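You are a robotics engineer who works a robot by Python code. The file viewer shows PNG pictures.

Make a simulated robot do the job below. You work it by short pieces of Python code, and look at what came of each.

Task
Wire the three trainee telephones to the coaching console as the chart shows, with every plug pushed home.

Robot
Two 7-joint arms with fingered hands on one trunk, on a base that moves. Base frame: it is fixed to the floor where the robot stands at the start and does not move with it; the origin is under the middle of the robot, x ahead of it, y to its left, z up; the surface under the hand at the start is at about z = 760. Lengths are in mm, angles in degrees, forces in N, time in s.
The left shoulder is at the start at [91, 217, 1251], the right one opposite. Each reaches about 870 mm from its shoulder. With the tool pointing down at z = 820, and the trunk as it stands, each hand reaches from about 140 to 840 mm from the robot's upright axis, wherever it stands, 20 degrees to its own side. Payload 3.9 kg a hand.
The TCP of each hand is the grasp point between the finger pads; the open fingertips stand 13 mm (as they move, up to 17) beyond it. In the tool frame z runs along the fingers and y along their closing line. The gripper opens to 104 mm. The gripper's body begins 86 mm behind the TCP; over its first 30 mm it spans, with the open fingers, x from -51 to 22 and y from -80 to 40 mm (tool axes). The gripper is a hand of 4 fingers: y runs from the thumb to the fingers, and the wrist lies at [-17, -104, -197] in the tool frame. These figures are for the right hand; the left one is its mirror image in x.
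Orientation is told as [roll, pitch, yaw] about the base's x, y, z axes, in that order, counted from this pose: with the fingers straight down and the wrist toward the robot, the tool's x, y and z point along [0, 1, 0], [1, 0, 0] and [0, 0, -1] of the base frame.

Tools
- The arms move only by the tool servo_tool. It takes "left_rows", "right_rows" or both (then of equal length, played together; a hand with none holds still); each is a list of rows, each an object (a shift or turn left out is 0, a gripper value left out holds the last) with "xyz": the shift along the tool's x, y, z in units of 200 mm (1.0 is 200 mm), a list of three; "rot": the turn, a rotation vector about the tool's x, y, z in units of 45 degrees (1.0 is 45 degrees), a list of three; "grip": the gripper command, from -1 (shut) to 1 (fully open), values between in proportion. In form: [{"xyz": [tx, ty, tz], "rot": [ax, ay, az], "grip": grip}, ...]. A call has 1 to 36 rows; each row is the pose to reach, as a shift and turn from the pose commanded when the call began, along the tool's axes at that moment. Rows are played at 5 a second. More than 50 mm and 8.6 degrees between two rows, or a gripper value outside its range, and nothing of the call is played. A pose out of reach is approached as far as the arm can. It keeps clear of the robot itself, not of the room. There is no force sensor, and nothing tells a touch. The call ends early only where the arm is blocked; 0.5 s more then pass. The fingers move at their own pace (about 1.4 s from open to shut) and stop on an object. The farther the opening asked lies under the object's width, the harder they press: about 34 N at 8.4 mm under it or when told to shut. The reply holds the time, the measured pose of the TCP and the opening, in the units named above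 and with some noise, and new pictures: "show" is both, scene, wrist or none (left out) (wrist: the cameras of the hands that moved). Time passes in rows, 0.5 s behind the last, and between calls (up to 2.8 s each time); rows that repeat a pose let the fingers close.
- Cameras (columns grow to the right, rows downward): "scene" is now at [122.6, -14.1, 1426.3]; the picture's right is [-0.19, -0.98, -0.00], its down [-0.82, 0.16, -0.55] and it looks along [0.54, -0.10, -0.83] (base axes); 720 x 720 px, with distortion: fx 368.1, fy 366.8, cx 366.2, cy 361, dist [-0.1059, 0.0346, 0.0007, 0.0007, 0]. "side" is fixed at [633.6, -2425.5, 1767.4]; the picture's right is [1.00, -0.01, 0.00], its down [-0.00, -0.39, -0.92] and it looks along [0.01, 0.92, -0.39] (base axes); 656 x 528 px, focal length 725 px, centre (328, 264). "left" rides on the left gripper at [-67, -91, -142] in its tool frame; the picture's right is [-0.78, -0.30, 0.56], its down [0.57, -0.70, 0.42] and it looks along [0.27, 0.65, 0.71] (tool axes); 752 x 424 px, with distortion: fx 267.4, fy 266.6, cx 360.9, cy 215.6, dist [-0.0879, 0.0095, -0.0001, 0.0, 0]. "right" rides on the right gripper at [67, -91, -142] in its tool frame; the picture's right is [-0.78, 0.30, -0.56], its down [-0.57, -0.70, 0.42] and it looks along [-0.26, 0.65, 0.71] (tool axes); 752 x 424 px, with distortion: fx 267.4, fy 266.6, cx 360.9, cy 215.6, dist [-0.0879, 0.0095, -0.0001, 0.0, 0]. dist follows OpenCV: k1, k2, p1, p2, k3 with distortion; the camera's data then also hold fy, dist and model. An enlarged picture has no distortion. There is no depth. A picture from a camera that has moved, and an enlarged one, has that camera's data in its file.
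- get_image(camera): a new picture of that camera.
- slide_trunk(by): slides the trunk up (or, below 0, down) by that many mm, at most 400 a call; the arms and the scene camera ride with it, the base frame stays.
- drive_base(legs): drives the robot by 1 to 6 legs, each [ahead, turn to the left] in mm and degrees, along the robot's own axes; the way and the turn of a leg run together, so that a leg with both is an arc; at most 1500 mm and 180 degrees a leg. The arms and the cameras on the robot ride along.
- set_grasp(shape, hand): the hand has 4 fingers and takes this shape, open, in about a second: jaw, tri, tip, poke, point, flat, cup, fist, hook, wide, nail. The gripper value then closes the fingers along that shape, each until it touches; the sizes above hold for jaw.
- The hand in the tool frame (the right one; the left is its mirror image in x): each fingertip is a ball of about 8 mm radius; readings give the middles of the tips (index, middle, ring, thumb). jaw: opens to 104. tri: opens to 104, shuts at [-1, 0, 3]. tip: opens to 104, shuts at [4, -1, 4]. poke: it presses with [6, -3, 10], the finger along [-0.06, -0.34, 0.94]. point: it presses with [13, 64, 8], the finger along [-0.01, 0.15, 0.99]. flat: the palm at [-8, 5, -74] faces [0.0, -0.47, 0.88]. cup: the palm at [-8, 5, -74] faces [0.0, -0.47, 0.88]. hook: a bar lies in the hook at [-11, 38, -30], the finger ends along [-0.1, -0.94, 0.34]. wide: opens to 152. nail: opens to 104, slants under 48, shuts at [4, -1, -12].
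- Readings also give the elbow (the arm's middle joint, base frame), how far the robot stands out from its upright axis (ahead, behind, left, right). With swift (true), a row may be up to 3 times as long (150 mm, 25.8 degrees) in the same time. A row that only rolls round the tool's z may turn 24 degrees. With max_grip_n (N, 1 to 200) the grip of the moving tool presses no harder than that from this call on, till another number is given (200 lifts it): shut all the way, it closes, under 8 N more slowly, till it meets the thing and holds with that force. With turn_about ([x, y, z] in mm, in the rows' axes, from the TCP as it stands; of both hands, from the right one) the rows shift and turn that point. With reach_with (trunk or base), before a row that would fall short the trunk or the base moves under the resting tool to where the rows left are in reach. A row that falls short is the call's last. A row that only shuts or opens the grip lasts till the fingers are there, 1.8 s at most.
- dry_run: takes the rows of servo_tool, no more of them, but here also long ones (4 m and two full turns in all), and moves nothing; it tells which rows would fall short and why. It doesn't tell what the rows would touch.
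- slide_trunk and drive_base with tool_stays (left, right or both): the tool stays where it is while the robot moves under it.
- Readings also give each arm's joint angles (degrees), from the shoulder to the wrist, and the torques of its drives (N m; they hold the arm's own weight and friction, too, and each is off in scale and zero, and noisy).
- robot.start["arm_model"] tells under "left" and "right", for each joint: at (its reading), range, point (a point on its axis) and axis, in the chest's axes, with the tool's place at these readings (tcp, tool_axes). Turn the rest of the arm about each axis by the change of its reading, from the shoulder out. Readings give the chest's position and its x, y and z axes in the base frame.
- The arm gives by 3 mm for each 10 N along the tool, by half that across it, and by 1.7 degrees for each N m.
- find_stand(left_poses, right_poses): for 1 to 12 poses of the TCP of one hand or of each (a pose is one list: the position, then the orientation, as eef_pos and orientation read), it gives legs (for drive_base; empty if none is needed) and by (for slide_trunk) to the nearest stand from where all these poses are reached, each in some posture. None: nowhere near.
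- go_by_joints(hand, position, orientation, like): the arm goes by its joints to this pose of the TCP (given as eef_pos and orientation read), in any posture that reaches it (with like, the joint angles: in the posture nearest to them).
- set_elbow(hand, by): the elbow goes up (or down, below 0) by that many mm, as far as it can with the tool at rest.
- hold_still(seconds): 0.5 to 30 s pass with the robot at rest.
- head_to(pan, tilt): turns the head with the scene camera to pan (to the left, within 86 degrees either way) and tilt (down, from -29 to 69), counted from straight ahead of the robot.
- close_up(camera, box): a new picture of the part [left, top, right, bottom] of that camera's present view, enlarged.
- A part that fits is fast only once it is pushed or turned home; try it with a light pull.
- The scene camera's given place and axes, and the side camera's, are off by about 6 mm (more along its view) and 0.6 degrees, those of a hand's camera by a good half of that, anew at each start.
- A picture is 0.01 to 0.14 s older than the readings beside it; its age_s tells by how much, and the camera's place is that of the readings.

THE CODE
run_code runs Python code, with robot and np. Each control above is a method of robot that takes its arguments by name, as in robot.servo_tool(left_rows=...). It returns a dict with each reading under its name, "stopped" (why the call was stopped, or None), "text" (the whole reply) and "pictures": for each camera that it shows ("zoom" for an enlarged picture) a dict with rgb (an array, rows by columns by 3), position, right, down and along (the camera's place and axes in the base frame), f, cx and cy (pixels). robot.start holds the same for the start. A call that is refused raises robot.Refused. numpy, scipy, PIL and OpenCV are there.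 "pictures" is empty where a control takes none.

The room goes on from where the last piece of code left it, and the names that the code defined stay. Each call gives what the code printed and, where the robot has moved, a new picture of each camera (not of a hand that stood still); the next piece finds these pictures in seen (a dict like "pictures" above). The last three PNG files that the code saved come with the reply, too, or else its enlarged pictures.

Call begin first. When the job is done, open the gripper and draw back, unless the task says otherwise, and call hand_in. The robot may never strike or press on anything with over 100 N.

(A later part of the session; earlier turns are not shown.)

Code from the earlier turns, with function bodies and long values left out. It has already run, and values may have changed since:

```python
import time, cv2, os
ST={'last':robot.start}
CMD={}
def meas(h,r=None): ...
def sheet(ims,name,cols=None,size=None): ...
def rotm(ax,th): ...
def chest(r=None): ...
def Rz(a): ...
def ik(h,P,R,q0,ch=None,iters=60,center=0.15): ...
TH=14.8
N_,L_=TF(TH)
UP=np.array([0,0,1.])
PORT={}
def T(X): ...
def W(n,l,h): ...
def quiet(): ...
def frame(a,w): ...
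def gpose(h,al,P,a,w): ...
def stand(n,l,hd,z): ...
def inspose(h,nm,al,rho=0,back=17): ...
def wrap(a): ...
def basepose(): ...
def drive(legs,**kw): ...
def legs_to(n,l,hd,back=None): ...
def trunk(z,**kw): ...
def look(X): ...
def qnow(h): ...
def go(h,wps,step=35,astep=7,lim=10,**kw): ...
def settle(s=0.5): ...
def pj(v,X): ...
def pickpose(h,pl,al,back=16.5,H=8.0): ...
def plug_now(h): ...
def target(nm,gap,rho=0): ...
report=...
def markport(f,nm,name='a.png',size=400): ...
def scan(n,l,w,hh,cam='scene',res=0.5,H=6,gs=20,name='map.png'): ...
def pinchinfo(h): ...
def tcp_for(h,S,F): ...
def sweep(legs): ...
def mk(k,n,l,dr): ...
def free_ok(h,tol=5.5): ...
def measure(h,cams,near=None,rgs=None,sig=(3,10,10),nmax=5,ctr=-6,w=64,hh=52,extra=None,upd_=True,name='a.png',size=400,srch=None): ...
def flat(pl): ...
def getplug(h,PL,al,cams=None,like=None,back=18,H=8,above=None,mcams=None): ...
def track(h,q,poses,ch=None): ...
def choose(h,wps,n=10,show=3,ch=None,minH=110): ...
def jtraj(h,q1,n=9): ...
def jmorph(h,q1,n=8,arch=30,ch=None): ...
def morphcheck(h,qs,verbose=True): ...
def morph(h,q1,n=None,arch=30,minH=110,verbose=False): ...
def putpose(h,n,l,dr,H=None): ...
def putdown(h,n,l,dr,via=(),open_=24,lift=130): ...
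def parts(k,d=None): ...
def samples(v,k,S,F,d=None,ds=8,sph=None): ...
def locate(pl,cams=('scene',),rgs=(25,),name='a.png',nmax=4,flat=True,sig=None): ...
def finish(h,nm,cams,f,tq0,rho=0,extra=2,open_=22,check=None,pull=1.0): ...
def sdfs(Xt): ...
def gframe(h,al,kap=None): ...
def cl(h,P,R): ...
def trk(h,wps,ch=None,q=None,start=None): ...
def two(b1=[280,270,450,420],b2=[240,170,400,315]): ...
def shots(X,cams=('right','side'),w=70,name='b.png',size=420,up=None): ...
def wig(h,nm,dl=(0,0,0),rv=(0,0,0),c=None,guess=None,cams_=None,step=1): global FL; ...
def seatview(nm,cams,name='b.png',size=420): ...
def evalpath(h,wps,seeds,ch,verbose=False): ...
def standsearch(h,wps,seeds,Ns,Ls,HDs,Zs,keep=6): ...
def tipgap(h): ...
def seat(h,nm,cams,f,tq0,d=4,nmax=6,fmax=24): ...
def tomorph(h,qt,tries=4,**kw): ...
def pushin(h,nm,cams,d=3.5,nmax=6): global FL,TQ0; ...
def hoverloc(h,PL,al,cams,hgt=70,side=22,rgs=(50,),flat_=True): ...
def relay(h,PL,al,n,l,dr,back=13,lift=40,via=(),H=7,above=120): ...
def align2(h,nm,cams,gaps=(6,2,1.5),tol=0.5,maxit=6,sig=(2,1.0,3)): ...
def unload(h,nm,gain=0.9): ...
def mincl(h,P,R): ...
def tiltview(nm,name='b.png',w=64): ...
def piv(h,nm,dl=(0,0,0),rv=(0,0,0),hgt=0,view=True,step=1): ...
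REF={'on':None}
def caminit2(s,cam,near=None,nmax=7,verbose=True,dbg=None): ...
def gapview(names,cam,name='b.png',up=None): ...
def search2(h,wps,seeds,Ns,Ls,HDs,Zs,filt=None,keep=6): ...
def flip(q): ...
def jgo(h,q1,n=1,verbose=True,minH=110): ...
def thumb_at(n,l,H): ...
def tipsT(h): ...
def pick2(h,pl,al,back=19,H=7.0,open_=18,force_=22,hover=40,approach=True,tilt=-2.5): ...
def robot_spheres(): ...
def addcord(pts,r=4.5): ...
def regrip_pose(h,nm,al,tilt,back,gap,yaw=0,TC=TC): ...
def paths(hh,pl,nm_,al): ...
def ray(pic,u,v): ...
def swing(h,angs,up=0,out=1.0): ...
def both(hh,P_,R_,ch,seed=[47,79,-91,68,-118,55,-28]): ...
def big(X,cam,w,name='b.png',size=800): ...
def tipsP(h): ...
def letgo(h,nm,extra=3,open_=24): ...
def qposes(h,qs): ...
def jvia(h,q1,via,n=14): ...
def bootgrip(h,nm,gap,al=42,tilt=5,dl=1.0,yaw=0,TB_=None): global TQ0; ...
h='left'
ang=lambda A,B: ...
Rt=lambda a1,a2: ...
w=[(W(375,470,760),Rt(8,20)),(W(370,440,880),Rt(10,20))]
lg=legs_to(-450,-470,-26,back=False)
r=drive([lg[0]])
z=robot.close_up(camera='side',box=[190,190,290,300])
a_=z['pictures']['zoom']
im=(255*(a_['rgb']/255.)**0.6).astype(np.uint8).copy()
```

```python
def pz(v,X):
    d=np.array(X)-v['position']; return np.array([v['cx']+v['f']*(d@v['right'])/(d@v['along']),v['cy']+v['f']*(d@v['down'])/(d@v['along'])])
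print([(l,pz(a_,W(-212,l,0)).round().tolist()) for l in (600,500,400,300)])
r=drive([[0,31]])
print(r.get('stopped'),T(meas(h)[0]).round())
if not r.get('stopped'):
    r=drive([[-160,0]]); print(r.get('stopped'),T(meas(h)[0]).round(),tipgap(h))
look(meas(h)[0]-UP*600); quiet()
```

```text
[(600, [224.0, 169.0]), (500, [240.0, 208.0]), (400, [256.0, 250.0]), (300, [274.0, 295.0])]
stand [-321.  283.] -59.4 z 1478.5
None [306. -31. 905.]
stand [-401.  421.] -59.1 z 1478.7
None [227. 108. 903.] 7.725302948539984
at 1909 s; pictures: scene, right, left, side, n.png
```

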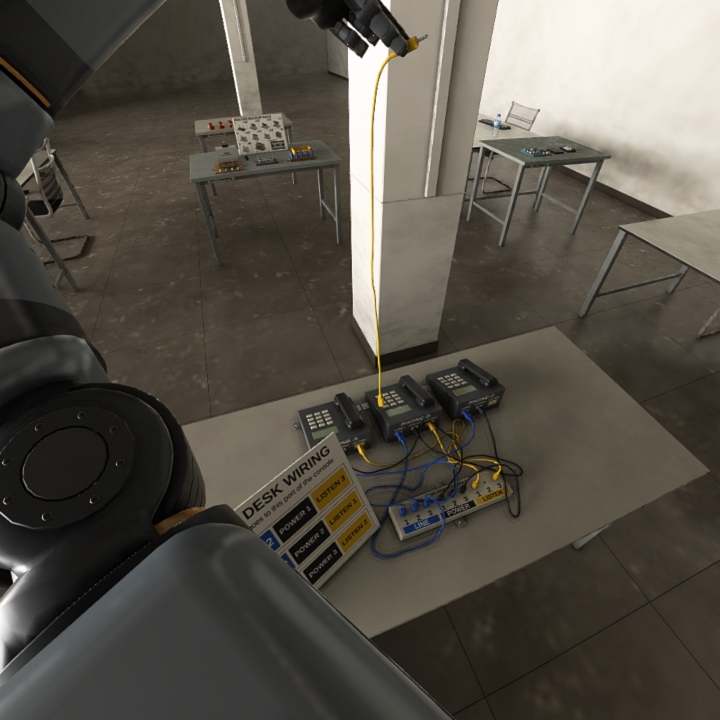

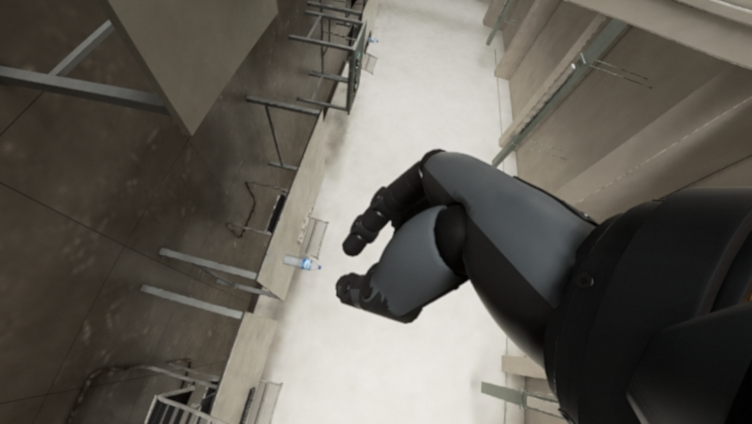

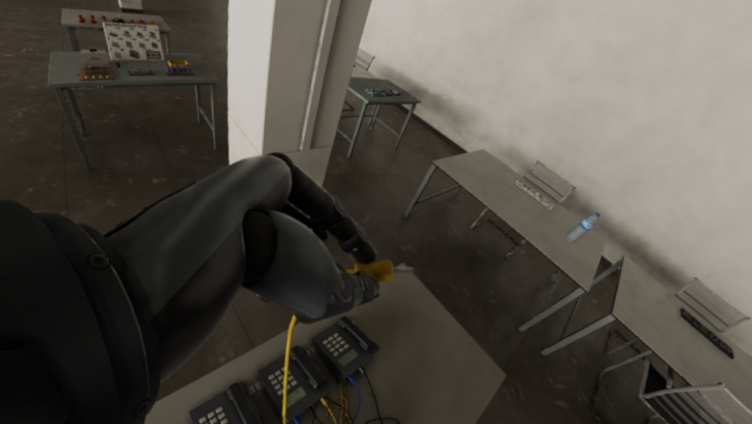

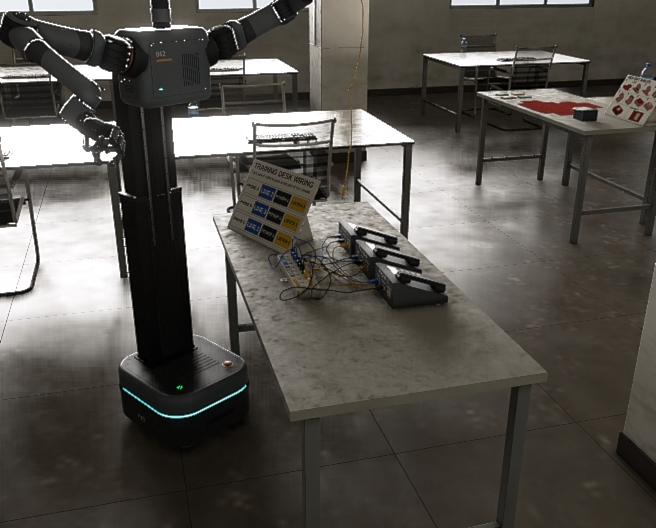

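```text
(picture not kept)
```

```python
lg=legs_to(-452,-470,-26,back=False); print(np.round(lg),sweep(lg))
r=drive([lg[0]])
if not r.get('stopped'):
    lg=legs_to(-452,-470,-26,back=False); print(np.round(lg))
    r=drive([lg[0],lg[1]] if abs(lg[0][1])>1 else [lg[1]])
    if not r.get('stopped'):
        r=drive([[0,wrap(TH-26-basepose()[1])]])
print(r.get('stopped'),T(meas(h)[0]).round(),tipgap(h))
look(W(80,-430,0))
scan(100,-380,760,640,res=0.8)
```

```text
[[  0. -34.]
 [896.   0.]
 [  0.  67.]] (np.float64(442.4412271057297), 'chart')
stand [-404.  425.] -92.6 z 1479.3
[[  0.  -0.]
 [896.   0.]
 [  0.  67.]]
stand [-449. -476.] -93.2 z 1478.3
stand [-449. -478.] -26.8 z 1479.1
None [ 251. -405.  907.] 6.771473382282487
at 1929 s; pictures: scene, right, left, side, map.png
```

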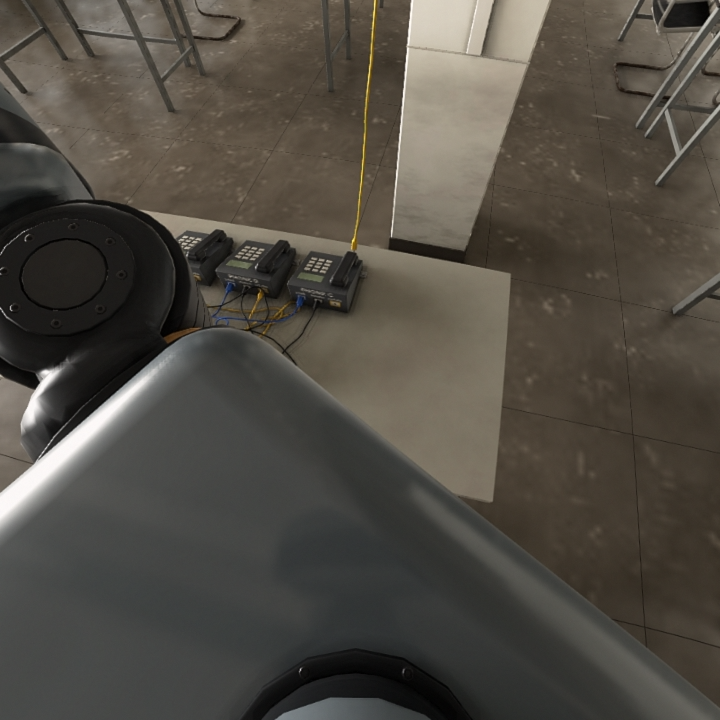

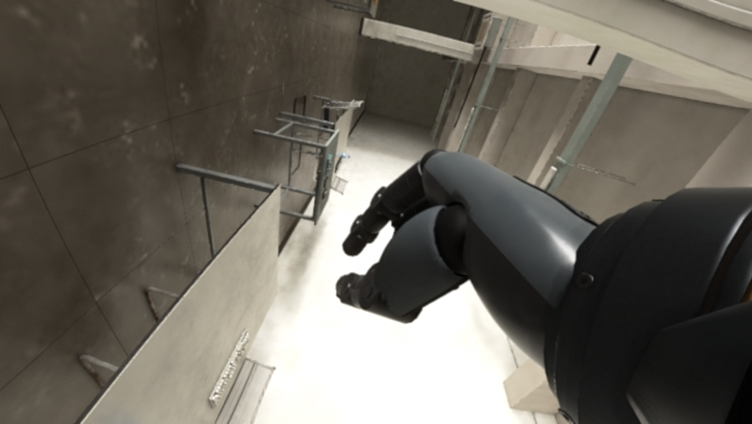

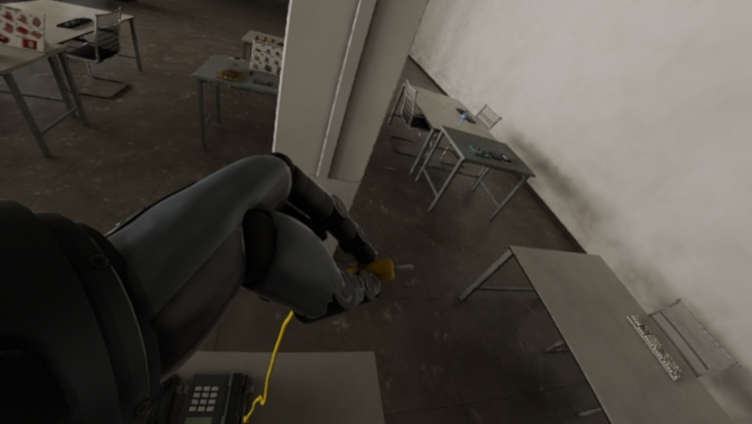

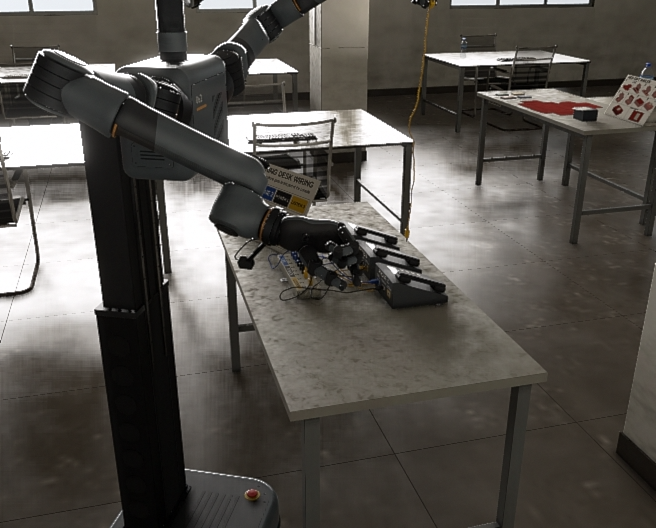

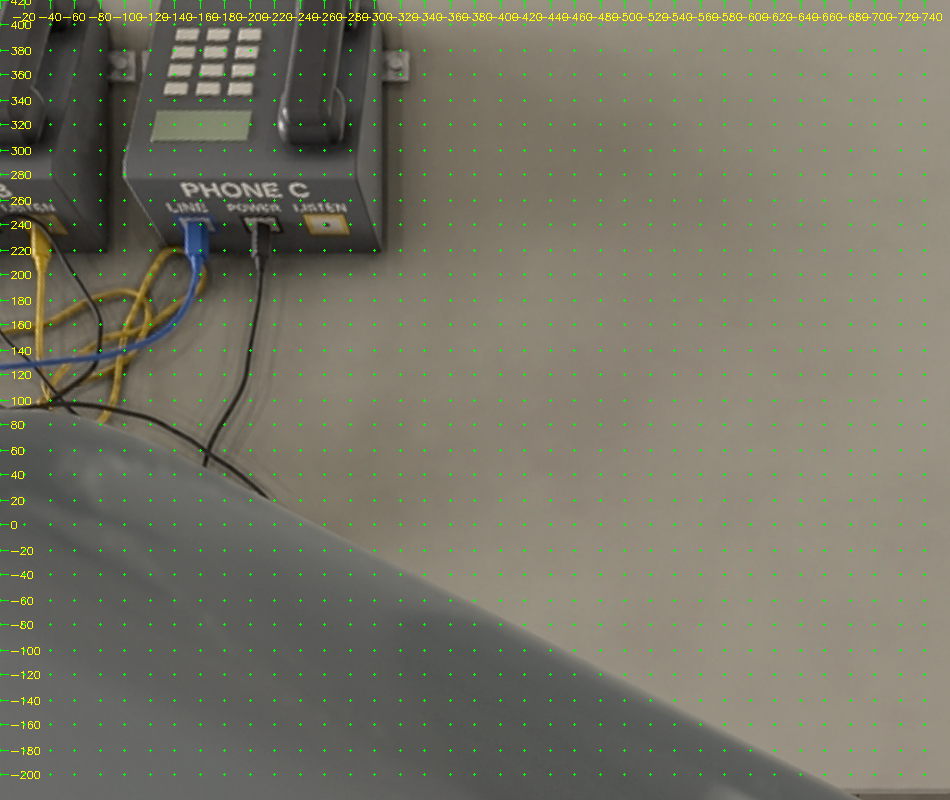

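```python
QX=np.array([70,45,-110,80,65,-80,-140.]); QC=np.array([53,30,-105,95,121,38,-105.])
Pi,Ri=inspose('right','LISTEN2',60,6)
print('insert');res=search2('right',[(Pi+UP*60,Ri),(Pi,Ri)],[QC],(-440,-400),(-200,-120,-40),(-20,-10,0),(1360,),keep=8)
for (n_,l_,dr_) in [(30,-470,-55),(80,-540,-55),(130,-620,-55),(80,-540,-40),(80,-540,-70)]:
    Pp,Rp=pickpose('right',mk('LISTEN',n_,l_,dr_),60,18,7)
    print((n_,l_,dr_)); res=search2('right',[(Pp+UP*80,Rp),(Pp,Rp)],[QX],(-440,-400),(-280,-200,-120,-40),(-10,),(1200,1275),keep=4)
quiet()
```

```text
insert
(-440, -40, -20, 1360) sc 41 ([40, 37, -93, 102, 109, 26, -118], [35, 29, -95, 87, 90, 28, -102]) m 42 clr 83 body 129
(-440, -120, -20, 1360) sc 40 ([46, 24, -99, 96, 122, 34, -126], [39, 17, -100, 82, 106, 33, -113]) m 40 clr 81 body 110
(-440, -120, -10, 1360) sc 40 ([42, 33, -96, 103, 122, 39, -127], [36, 26, -97, 89, 109, 38, -116]) m 41 clr 80 body 119
(-400, -120, -20, 1360) sc 40 ([44, 27, -101, 102, 122, 37, -129], [37, 21, -102, 88, 107, 36, -118]) m 42 clr 80 body 105
(-400, -40, -20, 1360) sc 37 ([37, 40, -94, 107, 109, 28, -122], [32, 33, -96, 93, 92, 30, -108]) m 37 clr 82 body 109
(-400, -120, -10, 1360) sc 37 ([38, 35, -97, 107, 120, 42, -130], [33, 29, -99, 94, 108, 41, -120]) m 37 clr 79 body 96
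(-400, -200, 0, 1360) sc 36 ([36, 29, -95, 104, 127, 52, -136], [32, 23, -97, 90, 117, 50, -126]) m 36 clr 79 body 90
(-440, -40, -10, 1360) sc 36 ([34, 46, -90, 108, 109, 32, -119], [30, 38, -92, 93, 95, 33, -107]) m 36 clr 82 body 125
(30, -470, -55)
(-440, -40, -10, 1275) sc 26 ([71, 51, -106, 94, 76, -89, -135], [64, 41, -108, 79, 74, -82, -137]) m 26 clr 133 body 218
(-400, -40, -10, 1275) sc 26 ([70, 57, -106, 103, 73, -89, -130], [63, 47, -108, 90, 70, -82, -131]) m 26 clr 131 body 229
(-400, -120, -10, 1275) sc 25 ([75, 47, -108, 104, 80, -90, -121], [67, 38, -111, 90, 76, -84, -123]) m 25 clr 130 body 213
(-400, -200, -10, 1275) sc 25 ([79, 35, -109, 101, 87, -90, -114], [71, 27, -112, 87, 83, -85, -117]) m 25 clr 129 body 194
(80, -540, -55)
(-400, -120, -10, 1275) sc 26 ([72, 49, -106, 92, 78, -89, -135], [65, 39, -108, 77, 75, -82, -137]) m 26 clr 121 body 213
(-400, -40, -10, 1275) sc 26 ([68, 56, -104, 88, 73, -86, -144], [61, 45, -106, 72, 72, -79, -146]) m 26 clr 124 body 223
(-440, -120, -10, 1275) sc 26 ([72, 43, -105, 80, 79, -89, -141], [65, 31, -107, 63, 77, -83, -144]) m 26 clr 123 body 198
(-400, -200, -10, 1275) sc 25 ([76, 40, -107, 92, 83, -90, -127], [68, 30, -110, 77, 80, -84, -130]) m 25 clr 119 body 199
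(130, -620, -55)
(-400, -200, -10, 1275) sc 25 ([72, 41, -104, 77, 80, -89, -143], [65, 29, -106, 58, 78, -83, -147]) m 25 clr 134 body 193
(-400, -280, -10, 1275) sc 24 ([75, 33, -105, 77, 84, -91, -135], [67, 21, -108, 58, 82, -85, -140]) m 24 clr 139 body 179
(-400, -200, -10, 1200) sc 22 ([82, 48, -106, 87, 86, -93, -141], [74, 40, -108, 76, 83, -87, -142]) m 22 clr 137 body 220
(-440, -200, -10, 1200) sc 21 ([81, 41, -104, 74, 86, -94, -148], [73, 31, -107, 60, 84, -87, -150]) m 21 clr 131 body 205
(80, -540, -40)
(-400, -120, -10, 1275) sc 29 ([72, 54, -109, 101, 66, -86, -141], [65, 44, -111, 87, 63, -79, -142]) m 29 clr 138 body 224
(-440, -200, -10, 1275) sc 27 ([76, 39, -109, 91, 75, -88, -139], [69, 30, -112, 76, 72, -82, -141]) m 27 clr 138 body 198
(-400, -200, -10, 1275) sc 27 ([76, 44, -110, 101, 72, -88, -133], [68, 35, -113, 87, 69, -82, -134]) m 27 clr 143 body 208
(-400, -280, -10, 1275) sc 26 ([80, 32, -111, 98, 80, -89, -127], [72, 24, -115, 83, 76, -84, -129]) m 26 clr 142 body 189
(80, -540, -70)
(-400, -40, -10, 1275) sc 25 ([68, 50, -100, 76, 83, -90, -139], [61, 37, -102, 57, 82, -84, -144]) m 25 clr 100 body 206
(-400, -120, -10, 1275) sc 23 ([71, 44, -102, 81, 87, -92, -130], [64, 33, -104, 63, 85, -86, -134]) m 23 clr 105 body 200
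(-400, -200, -10, 1275) sc 22 ([74, 36, -103, 81, 92, -93, -122], [67, 26, -105, 64, 89, -87, -127]) m 22 clr 106 body 187
(-440, -120, -10, 1275) sc 22 ([71, 36, -101, 66, 88, -93, -137], [63, 21, -102, 42, 86, -87, -145]) m 22 clr 99 body 173
at 1929 s; pictures: n.png
```

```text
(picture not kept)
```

```python
h='left'
S_,F_=plug_now(h); print(T(S_).round(),np.degrees(np.arctan2(F_[:,0]@L_,F_[:,0]@N_)).round(1),np.degrees(np.arcsin(F_[2,0])).round(1))
def lp(n,l,H,dr,up=0,roll=0):
    a=Rz(dr)@(N_*np.cos(np.radians(up))+UP*np.sin(np.radians(up))); w_=rotm(a,np.radians(roll))@frame(a,UP)[:,1]
    return gpose('left',60,W(n,l,H),a,w_)
p,R=CMD[h]
for nm_,ch_,w in [('hi',None,[lp(200,-500,850,-85,20,-8),lp(130,-590,770,-70,20,-5)])]:
    q_=trk(h,w,ch_)
ch_=stand(-449,-478,-26.8,1290)
q_,err,_,_=ik(h,*w[-1],q_,ch_); print(q_.round(),err)
w2=[lp(130,-590,700,-70,20,-5),lp(90,-535,650,-65,20),lp(40,-460,550,-55,20),lp(0,-395,440,-40,15),lp(-10,-335,320,-25,12),lp(30,-295,200,-10,8),lp(110,-280,110,0,3)]
q_=trk(h,w2,ch_,q_,start=w[-1])
quiet()
```

```text
[ 247. -428.  914.] -100.5 19.8
[ 200. -495.  849.] q [ 93.  97. -62.  88. -72.  73. -97.] m 42 clr 654 body 272 other 305
[ 129. -585.  769.] q [ 97.  90. -65. 113. -96.  76. -51.] m 31 clr 659 body 217 other 305
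[125.  79. -75.  84. -86.  90. -66.] 8.344688213978131e-14
[ 129. -585.  699.] q [120.  85. -76.  97. -87.  83. -60.] m 27 clr 497 body 221 other 336
[  88. -530.  649.] q [120.  98. -76. 118. -92.  86. -49.] m 26 clr 497 body 158 other 336
[  37. -456.  549.] q [117. 118. -78. 143. -95.  86. -36.] m 1 clr 496 body 90 other 336
[  -4. -391.  440.] q [ 105.  142.  -80.  143. -103.   87.  -27.] m -261 clr 492 body 96 other 339
[ -15. -333.  320.] q [  75.  146.  -86.  143. -128.   81.   -2.] m -391 clr 415 body 158 other 346
[  25. -294.  200.] q [  63.   95.  -96.  139. -138.   91.   27.] m -236 clr 314 body 96 other 348
[ 105. -280.  111.] q [  58.   80.  -96.  109. -130.   82.   22.] m 11 clr 210 body 125 other 349
at 1929 s; pictures: n.png
```

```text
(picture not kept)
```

```python
bk=160; nb,lb=-449-bk*np.cos(np.radians(26.8)),-478+bk*np.sin(np.radians(26.8))
for zt in (1480,1380):
    ch_=stand(nb,lb,-26.8,zt)
    q_,err,_,_=ik(h,*lp(130,-590,770,-70,20,-5),np.array([97,90,-65,113,-96,76,-51.]),ch_); print(zt,q_.round(),err)
    w2=[lp(130,-590,700,-70,20,-5),lp(90,-535,650,-65,20),lp(40,-460,550,-55,20),lp(-10,-390,440,-40,15),lp(-45,-335,330,-25,12),lp(-20,-300,220,-10,8),lp(40,-290,150,0,3)]
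    q_=trk(h,w2,ch_,q_,start=lp(130,-590,770,-70,20,-5))
quiet()
```

```text
1480 [101.  68. -77.  77. -98.  66. -65.] 1.0846158505452676e-13
[ 129. -585.  699.] q [  96.   69.  -79.   82. -102.   60.  -59.] m 51 clr 698 body 238 other 332
[  88. -530.  649.] q [  95.   80.  -83.  104. -116.   63.  -40.] m 40 clr 681 body 247 other 333
[  37. -456.  549.] q [  87.   87.  -88.  123. -131.   68.  -16.] m 21 clr 622 body 227 other 333
[ -14. -386.  440.] q [  78.   82.  -95.  128. -142.   81.    5.] m 16 clr 534 body 173 other 334
[ -50. -333.  330.] q [  65.   71.  -99.  120. -146.   87.   23.] m 17 clr 434 body 147 other 336
[ -25. -299.  220.] q [  55.   58.  -98.   94. -141.   81.   27.] m 19 clr 334 body 162 other 338
[  35. -290.  151.] q [  50.   45.  -92.   60. -131.   72.   14.] m 26 clr 273 body 214 other 338
1380 [111.  63. -77.  63. -92.  74. -74.] 5.867040760514415e-14
[ 129. -585.  699.] q [105.  67. -79.  73. -95.  68. -67.] m 43 clr 610 body 224 other 340
[  88. -530.  649.] q [ 105.   80.  -82.   97. -105.   69.  -50.] m 46 clr 610 body 238 other 340
[  37. -456.  549.] q [ 100.   93.  -87.  121. -117.   72.  -28.] m 23 clr 608 body 228 other 341
[ -14. -386.  440.] q [  92.   92.  -94.  133. -127.   83.   -5.] m 11 clr 534 body 174 other 342
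[ -50. -333.  330.] q [  80.   83. -101.  131. -135.   90.   17.] m 11 clr 433 body 147 other 344
[ -25. -299.  220.] q [  69.   70. -102.  109. -132.   85.   26.] m 18 clr 334 body 159 other 347
[  35. -290.  151.] q [  63.   58.  -99.   81. -123.   78.   17.] m 32 clr 274 body 222 other 348
at 1929 s; pictures: n.png
```

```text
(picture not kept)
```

```python
r=go(h,[lp(230,-520,880,-85,20,-8)],step=20)
r=drive([[-160,0]])
print(r.get('stopped'),T(meas(h)[0]).round())
w=[lp(125,-585,750,-70,20,-5)]; trk(h,w)
r=go(h,w,step=15)
robot.hold_still(seconds=4)
look(W(100,-520,150))
big(W(110,-550,60),'side',260,size=600); print(qnow(h).round(),tipgap(h))
```

```text
stand [-591. -405.] -26.9 z 1480.0
None [  86. -443.  879.]
[ 124. -580.  749.] q [  96.   69.  -72.   80. -101.   67.  -63.] m 40 clr 684 body 242 other 305
[  95.   69.  -70.   81. -102.   68.  -63.] 6.792323269030739
at 1947 s; pictures: scene, right, left, side, b.png
```

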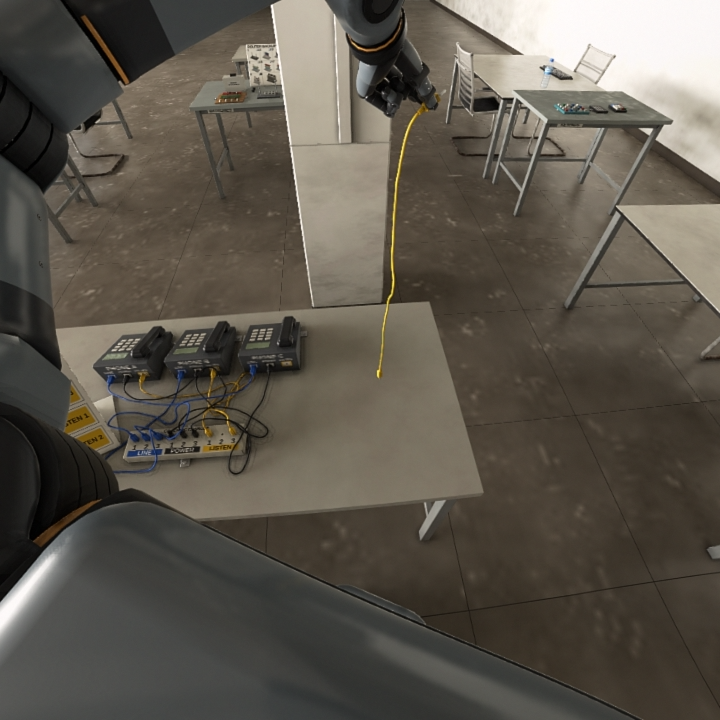

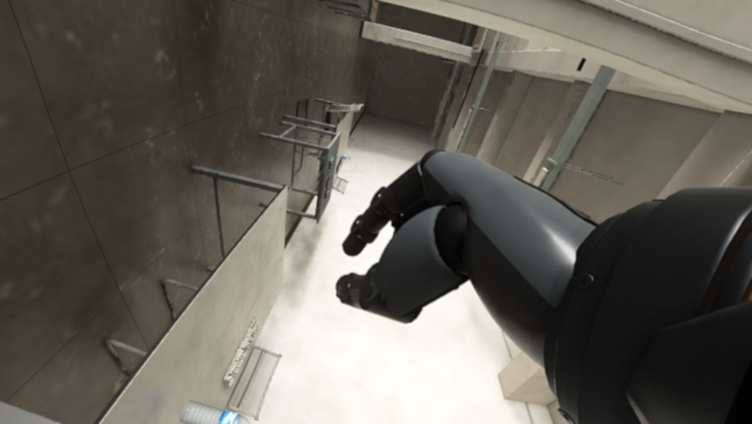

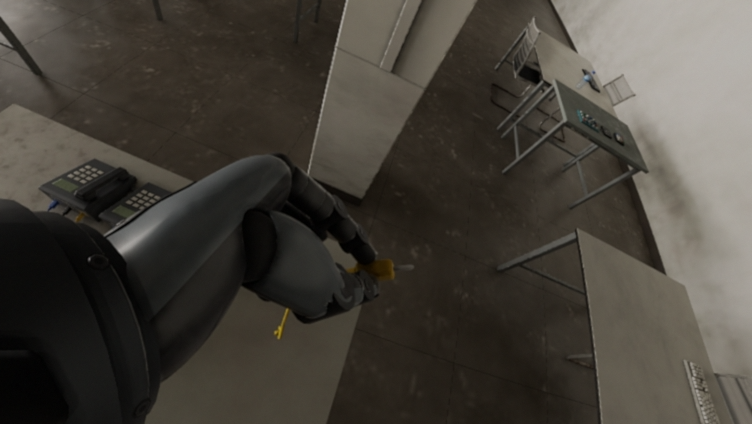

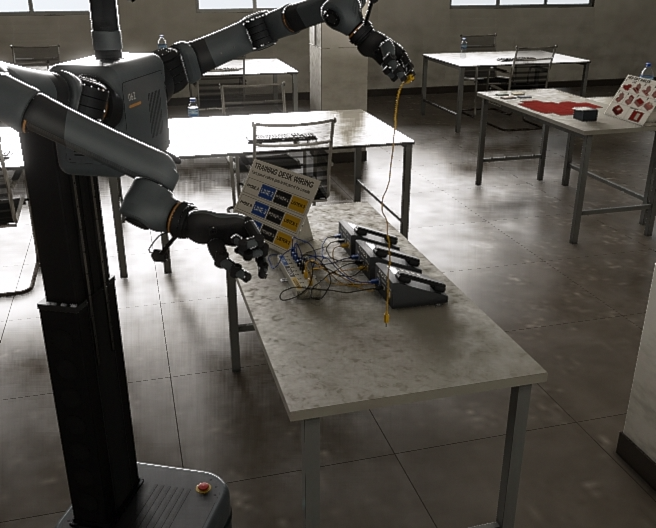

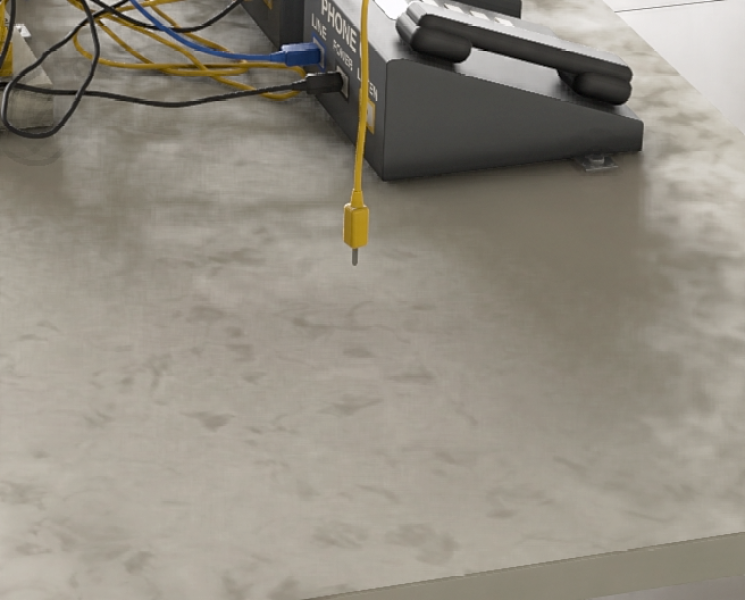

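```python
w=[lp(125,-585,700,-70,20,-5),lp(108,-560,680,-68,20,-3),lp(80,-520,640,-63,20),lp(35,-455,550,-55,20)]
r=go(h,w,step=10)
settle()
scan(60,-470,520,440,res=0.6); print(qnow(h).round(),tipgap(h))
```

```text
[  79.   88.  -79.  124. -132.   70.  -18.] 6.792323269030739
at 1955 s; pictures: scene, left, side, map.png
```

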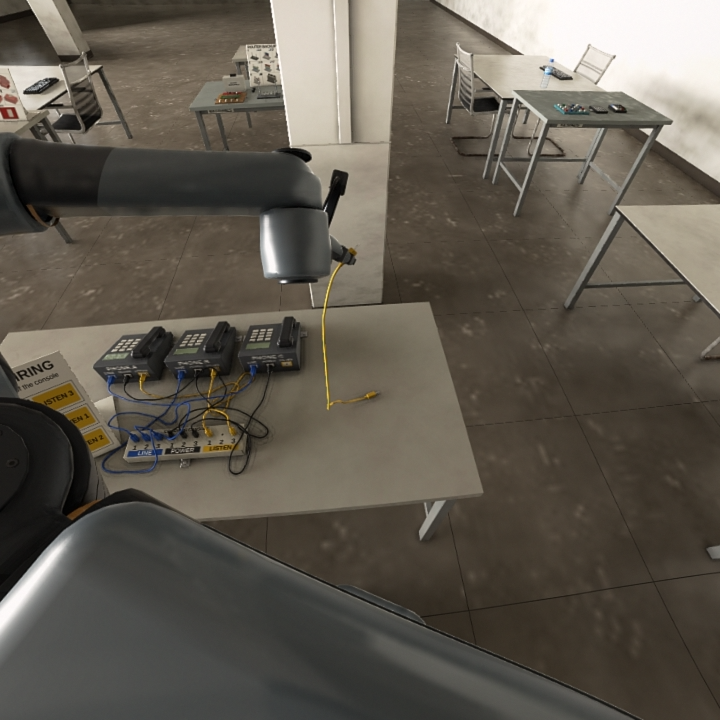

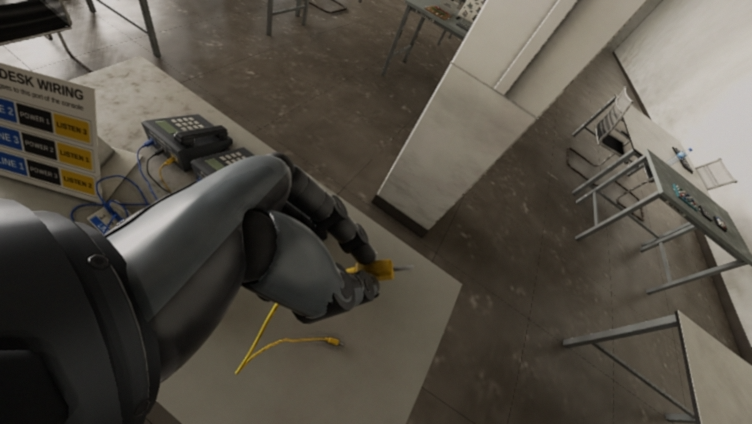

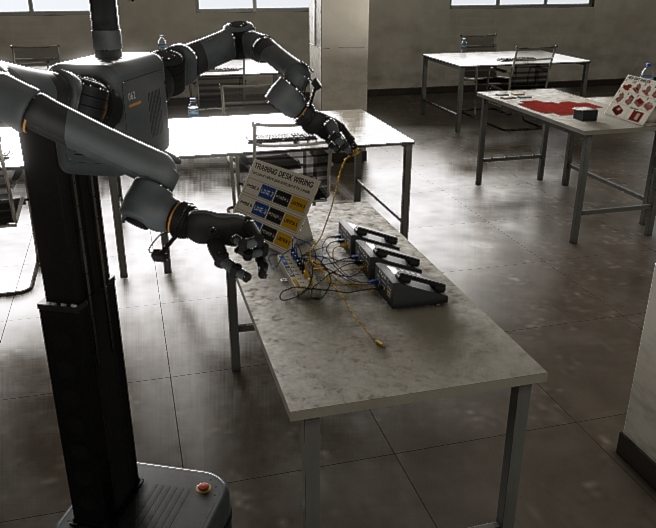

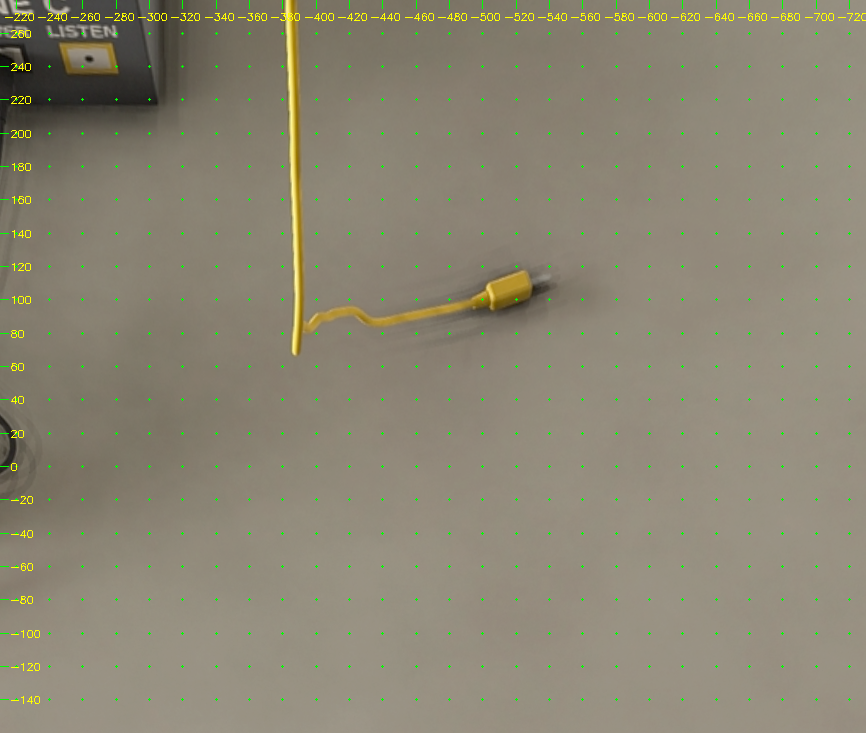

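```python
w=[lp(-20,-455,510,-50,18),lp(-55,-420,420,-42,15),lp(-60,-370,320,-28,12)]
trk(h,w)
r=go(h,w,step=12)
settle()
scan(60,-420,520,440,res=0.6); print(qnow(h).round(),tipgap(h))
```

```text
[ -23. -451.  509.] q [  76.   83.  -81.  131. -137.   82.   -5.] m 13 clr 596 body 170 other 307
[ -59. -416.  420.] q [  68.   75.  -87.  131. -147.   90.    8.] m 12 clr 515 body 136 other 308
[ -65. -367.  320.] q [  57.   66.  -91.  119. -151.   92.   20.] m 13 clr 424 body 135 other 309
[  58.   66.  -92.  119. -150.   92.   21.] 6.792323269030739
at 1962 s; pictures: scene, left, side, map.png
```

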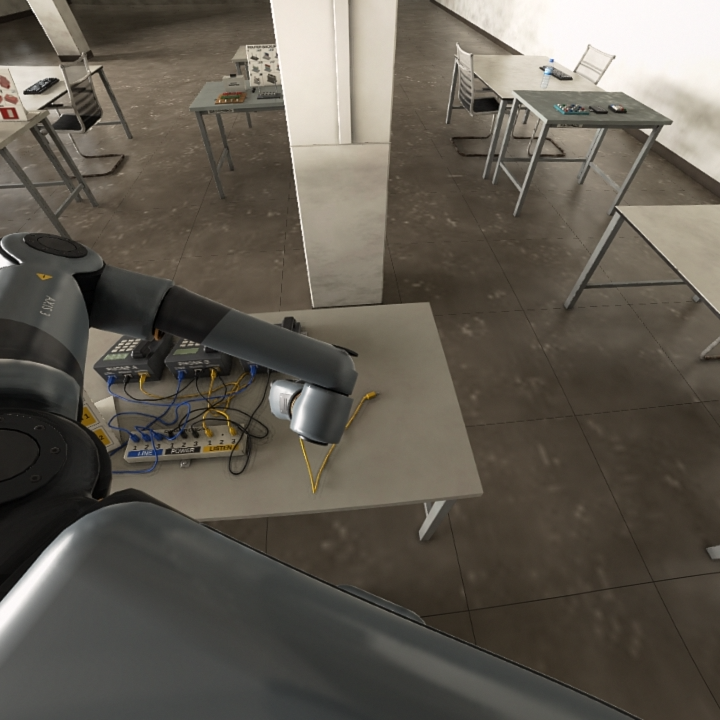

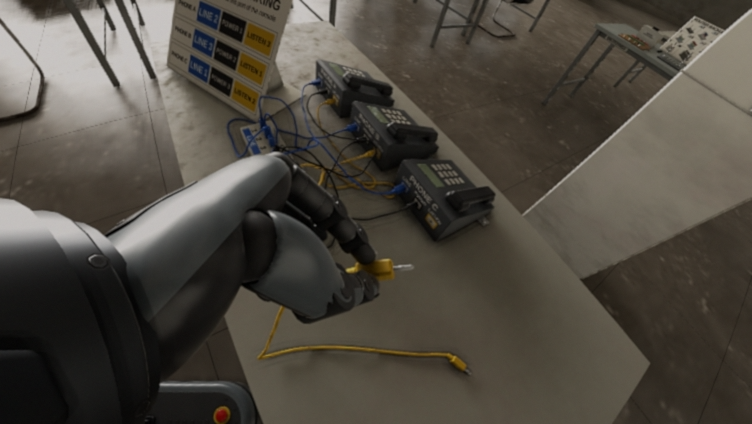

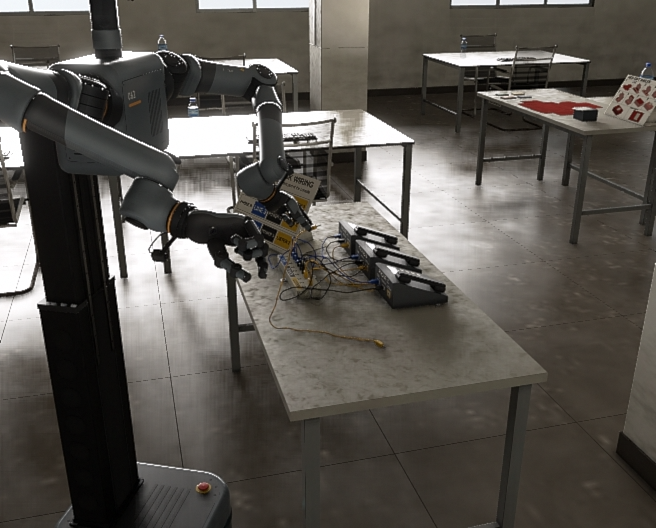

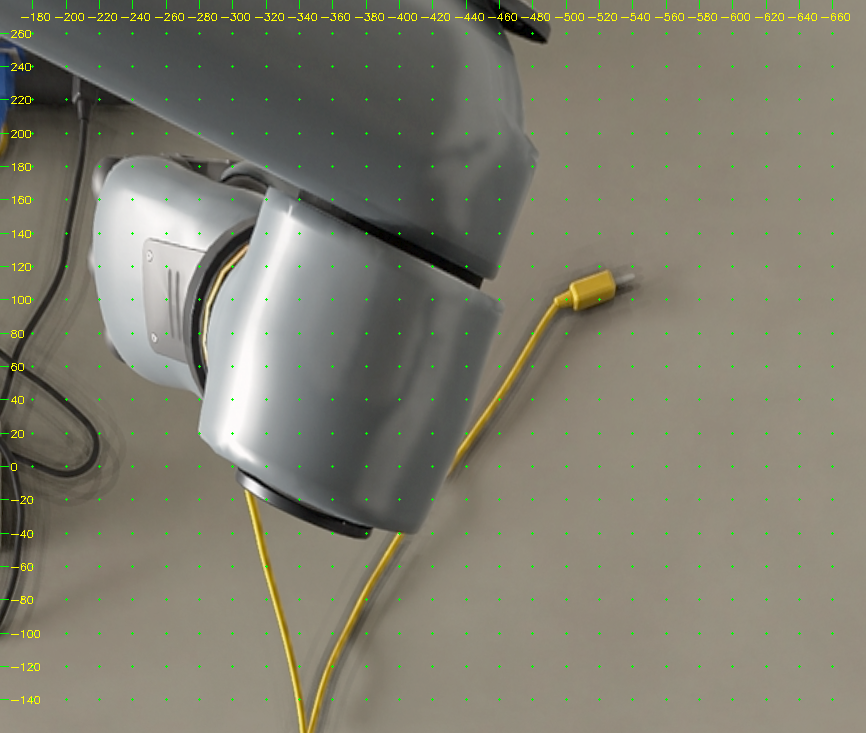

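```python
w=[lp(-10,-335,250,-15,10),lp(40,-315,200,-5,6)]
trk(h,w)
r=go(h,w,step=14)
r=trunk(1380,tool_stays='left'); print(r.get('stopped'),qnow(h).round(),T(meas(h)[0]).round())
r=drive([[160,0]]); print(r.get('stopped'),qnow(h).round(),T(meas(h)[0]).round(),tipgap(h))
look(W(150,-350,0)); quiet()
```

```text
[ -15. -333.  250.] q [  53.   59.  -90.   98. -146.   85.   22.] m 15 clr 359 body 153 other 309
[  35. -314.  200.] q [  50.   51.  -87.   75. -139.   79.   16.] m 20 clr 317 body 230 other 309
None [  58.   64.  -86.   92. -133.   87.   14.] [  36. -313.  201.]
stand [-448. -477.] -26.9 z 1380.5
None [  58.   64.  -86.   92. -133.   87.   14.] [ 178. -384.  201.] 6.792323269030739
at 1971 s; pictures: scene, right, left, side, n.png
```

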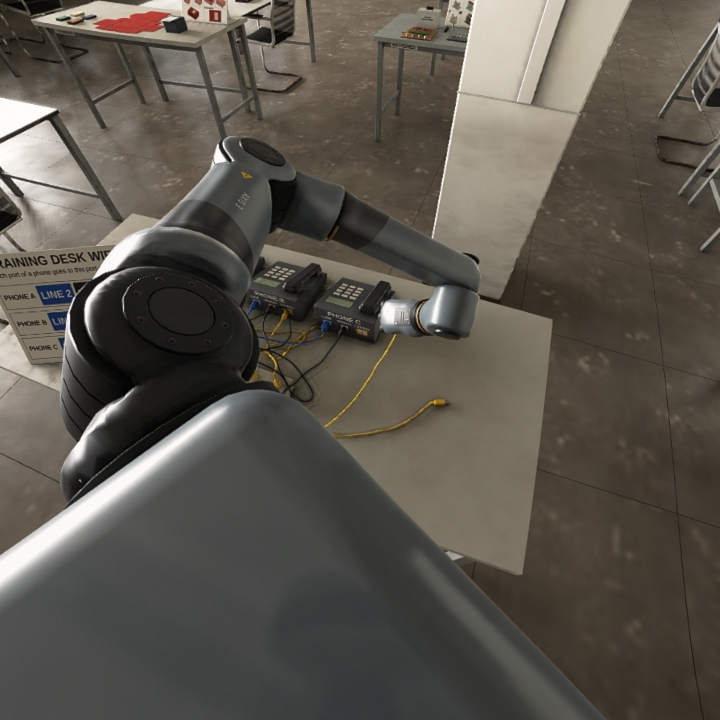

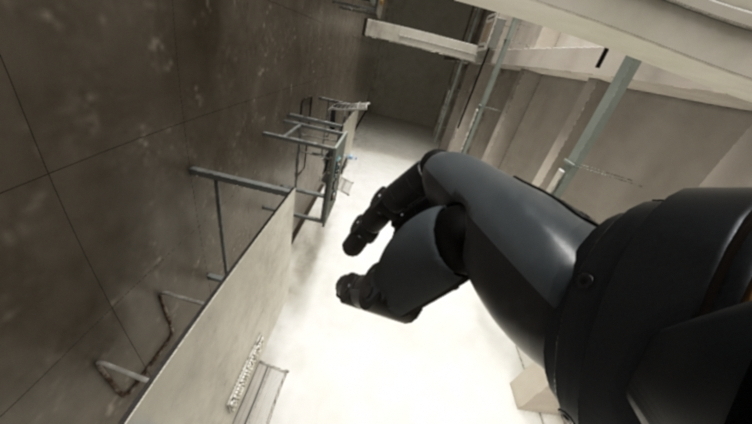

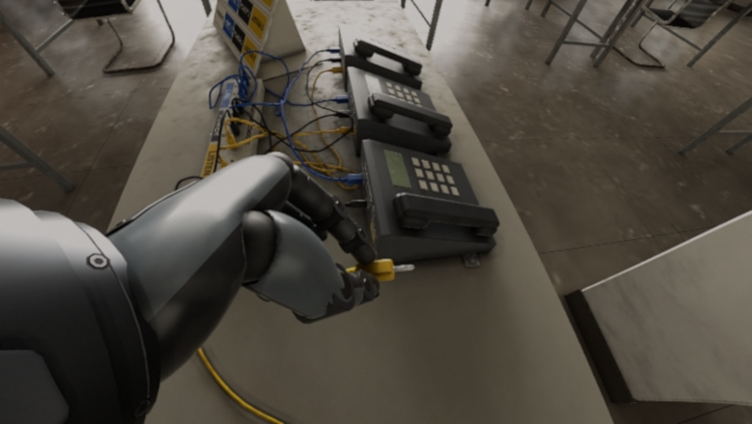

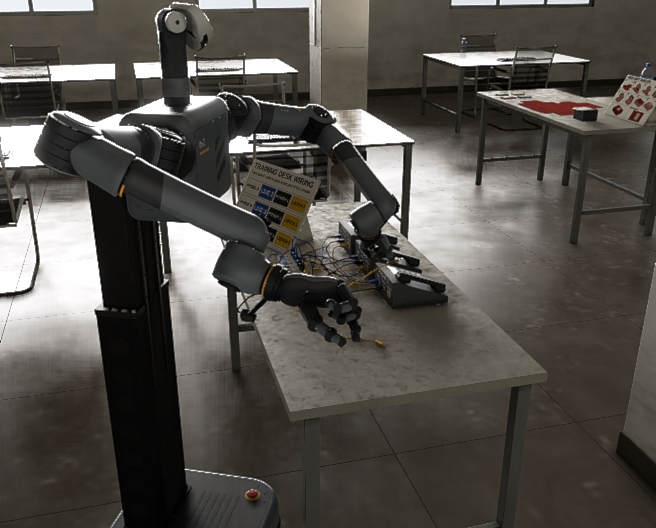

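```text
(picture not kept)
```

```python
nm='CLISTEN'
Pi,Ri=tcp_for(h,*target(nm,2,0))
print(cl(h,Pi,Ri))
for z_ in (1170,1220,1270,1320):
    o=evalpath(h,[CMD[h],(Pi-N_*70+UP*60,Ri),(Pi-N_*30,Ri),(Pi+N_*15,Ri)],[qnow(h)],stand(-448,-477,-26.9,z_))
    print(z_,o[1].round(),o[2].round(),np.round(o[3:]))
quiet()
```

```text
{'table': 40, 'C': 28, 'plugs': 14}
1170 [  93.   82. -100.  109. -112.   96.    6.] [  76.   79. -108.   92. -113.   78.    7.] [ 19. 101. 236.]
1220 [  87.   78. -100.  107. -115.   92.   10.] [  69.   73. -106.   86. -115.   74.    9.] [ 23. 100. 236.]
1270 [  81.   74. -101.  104. -118.   89.   14.] [  64.   67. -105.   78. -116.   70.   10.] [ 26. 100. 236.]
1320 [  76.   69. -102.   99. -121.   85.   17.] [  58.   60. -104.   69. -117.   66.   10.] [ 30. 100. 241.]
at 1971 s; pictures: n.png
```

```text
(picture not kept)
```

```python
r=trunk(1220,tool_stays='left'); print(r.get('stopped'),qnow(h).round(),T(meas(h)[0]).round())
w=[(Pi-N_*70+UP*70-L_*15,Ri),(Pi-N_*25,Ri)]
trk(h,w)
r=go(h,w,step=15); settle()
look(PORT[nm])
cams=('left','side'); REF['on']='CPOWER'
FL=measure(h,cams,near=PORT[nm],ctr=1,rgs=(50,),nmax=4,name=None); report(FL,nm); markport(FL,nm); pinchinfo(h); tipsP(h)
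if 'im' in REF: sheet([REF['im']],'b.png',size=400)
```

```text
None [  70.   79.  -79.  108. -121.  100.    6.] [ 178. -385.  200.]
[ 110. -285.  109.] q [  58.   87.  -85.  113. -120.   91.   15.] m 17 clr 199 body 236 other 309
[ 155. -270.   39.] q [  54.   78.  -87.   96. -124.   82.   11.] m 27 clr 118 body 251 other 309
left located on ['CLISTEN', 'LISTEN2'] [-0.1  0.7 -1.1] maxres 0.04
side located on ['CLISTEN'] [-0.  0.  0.] maxres 0.0
shift in plug axes [-0.32  0.56 -0.69] turn [-2.4  1.6 11. ] [(80, 0.5), (68, 0.4)]
CLISTEN tip depth -27.57  lateral 3.05 -1.32  tilt 10.8 -2.5 roll -6.0  shoulder gap 40.82
pinch in plug frame [-18.5   3.    0.2] alpha 71.2 u [ 0.31 -0.94 -0.13]
tips in plug frame [array([-19. ,   4.7,  -9.9]), array([-17.7,   3.4,  12.9])]
at 1979 s; pictures: scene, right, left, side, a.png, b.png
```

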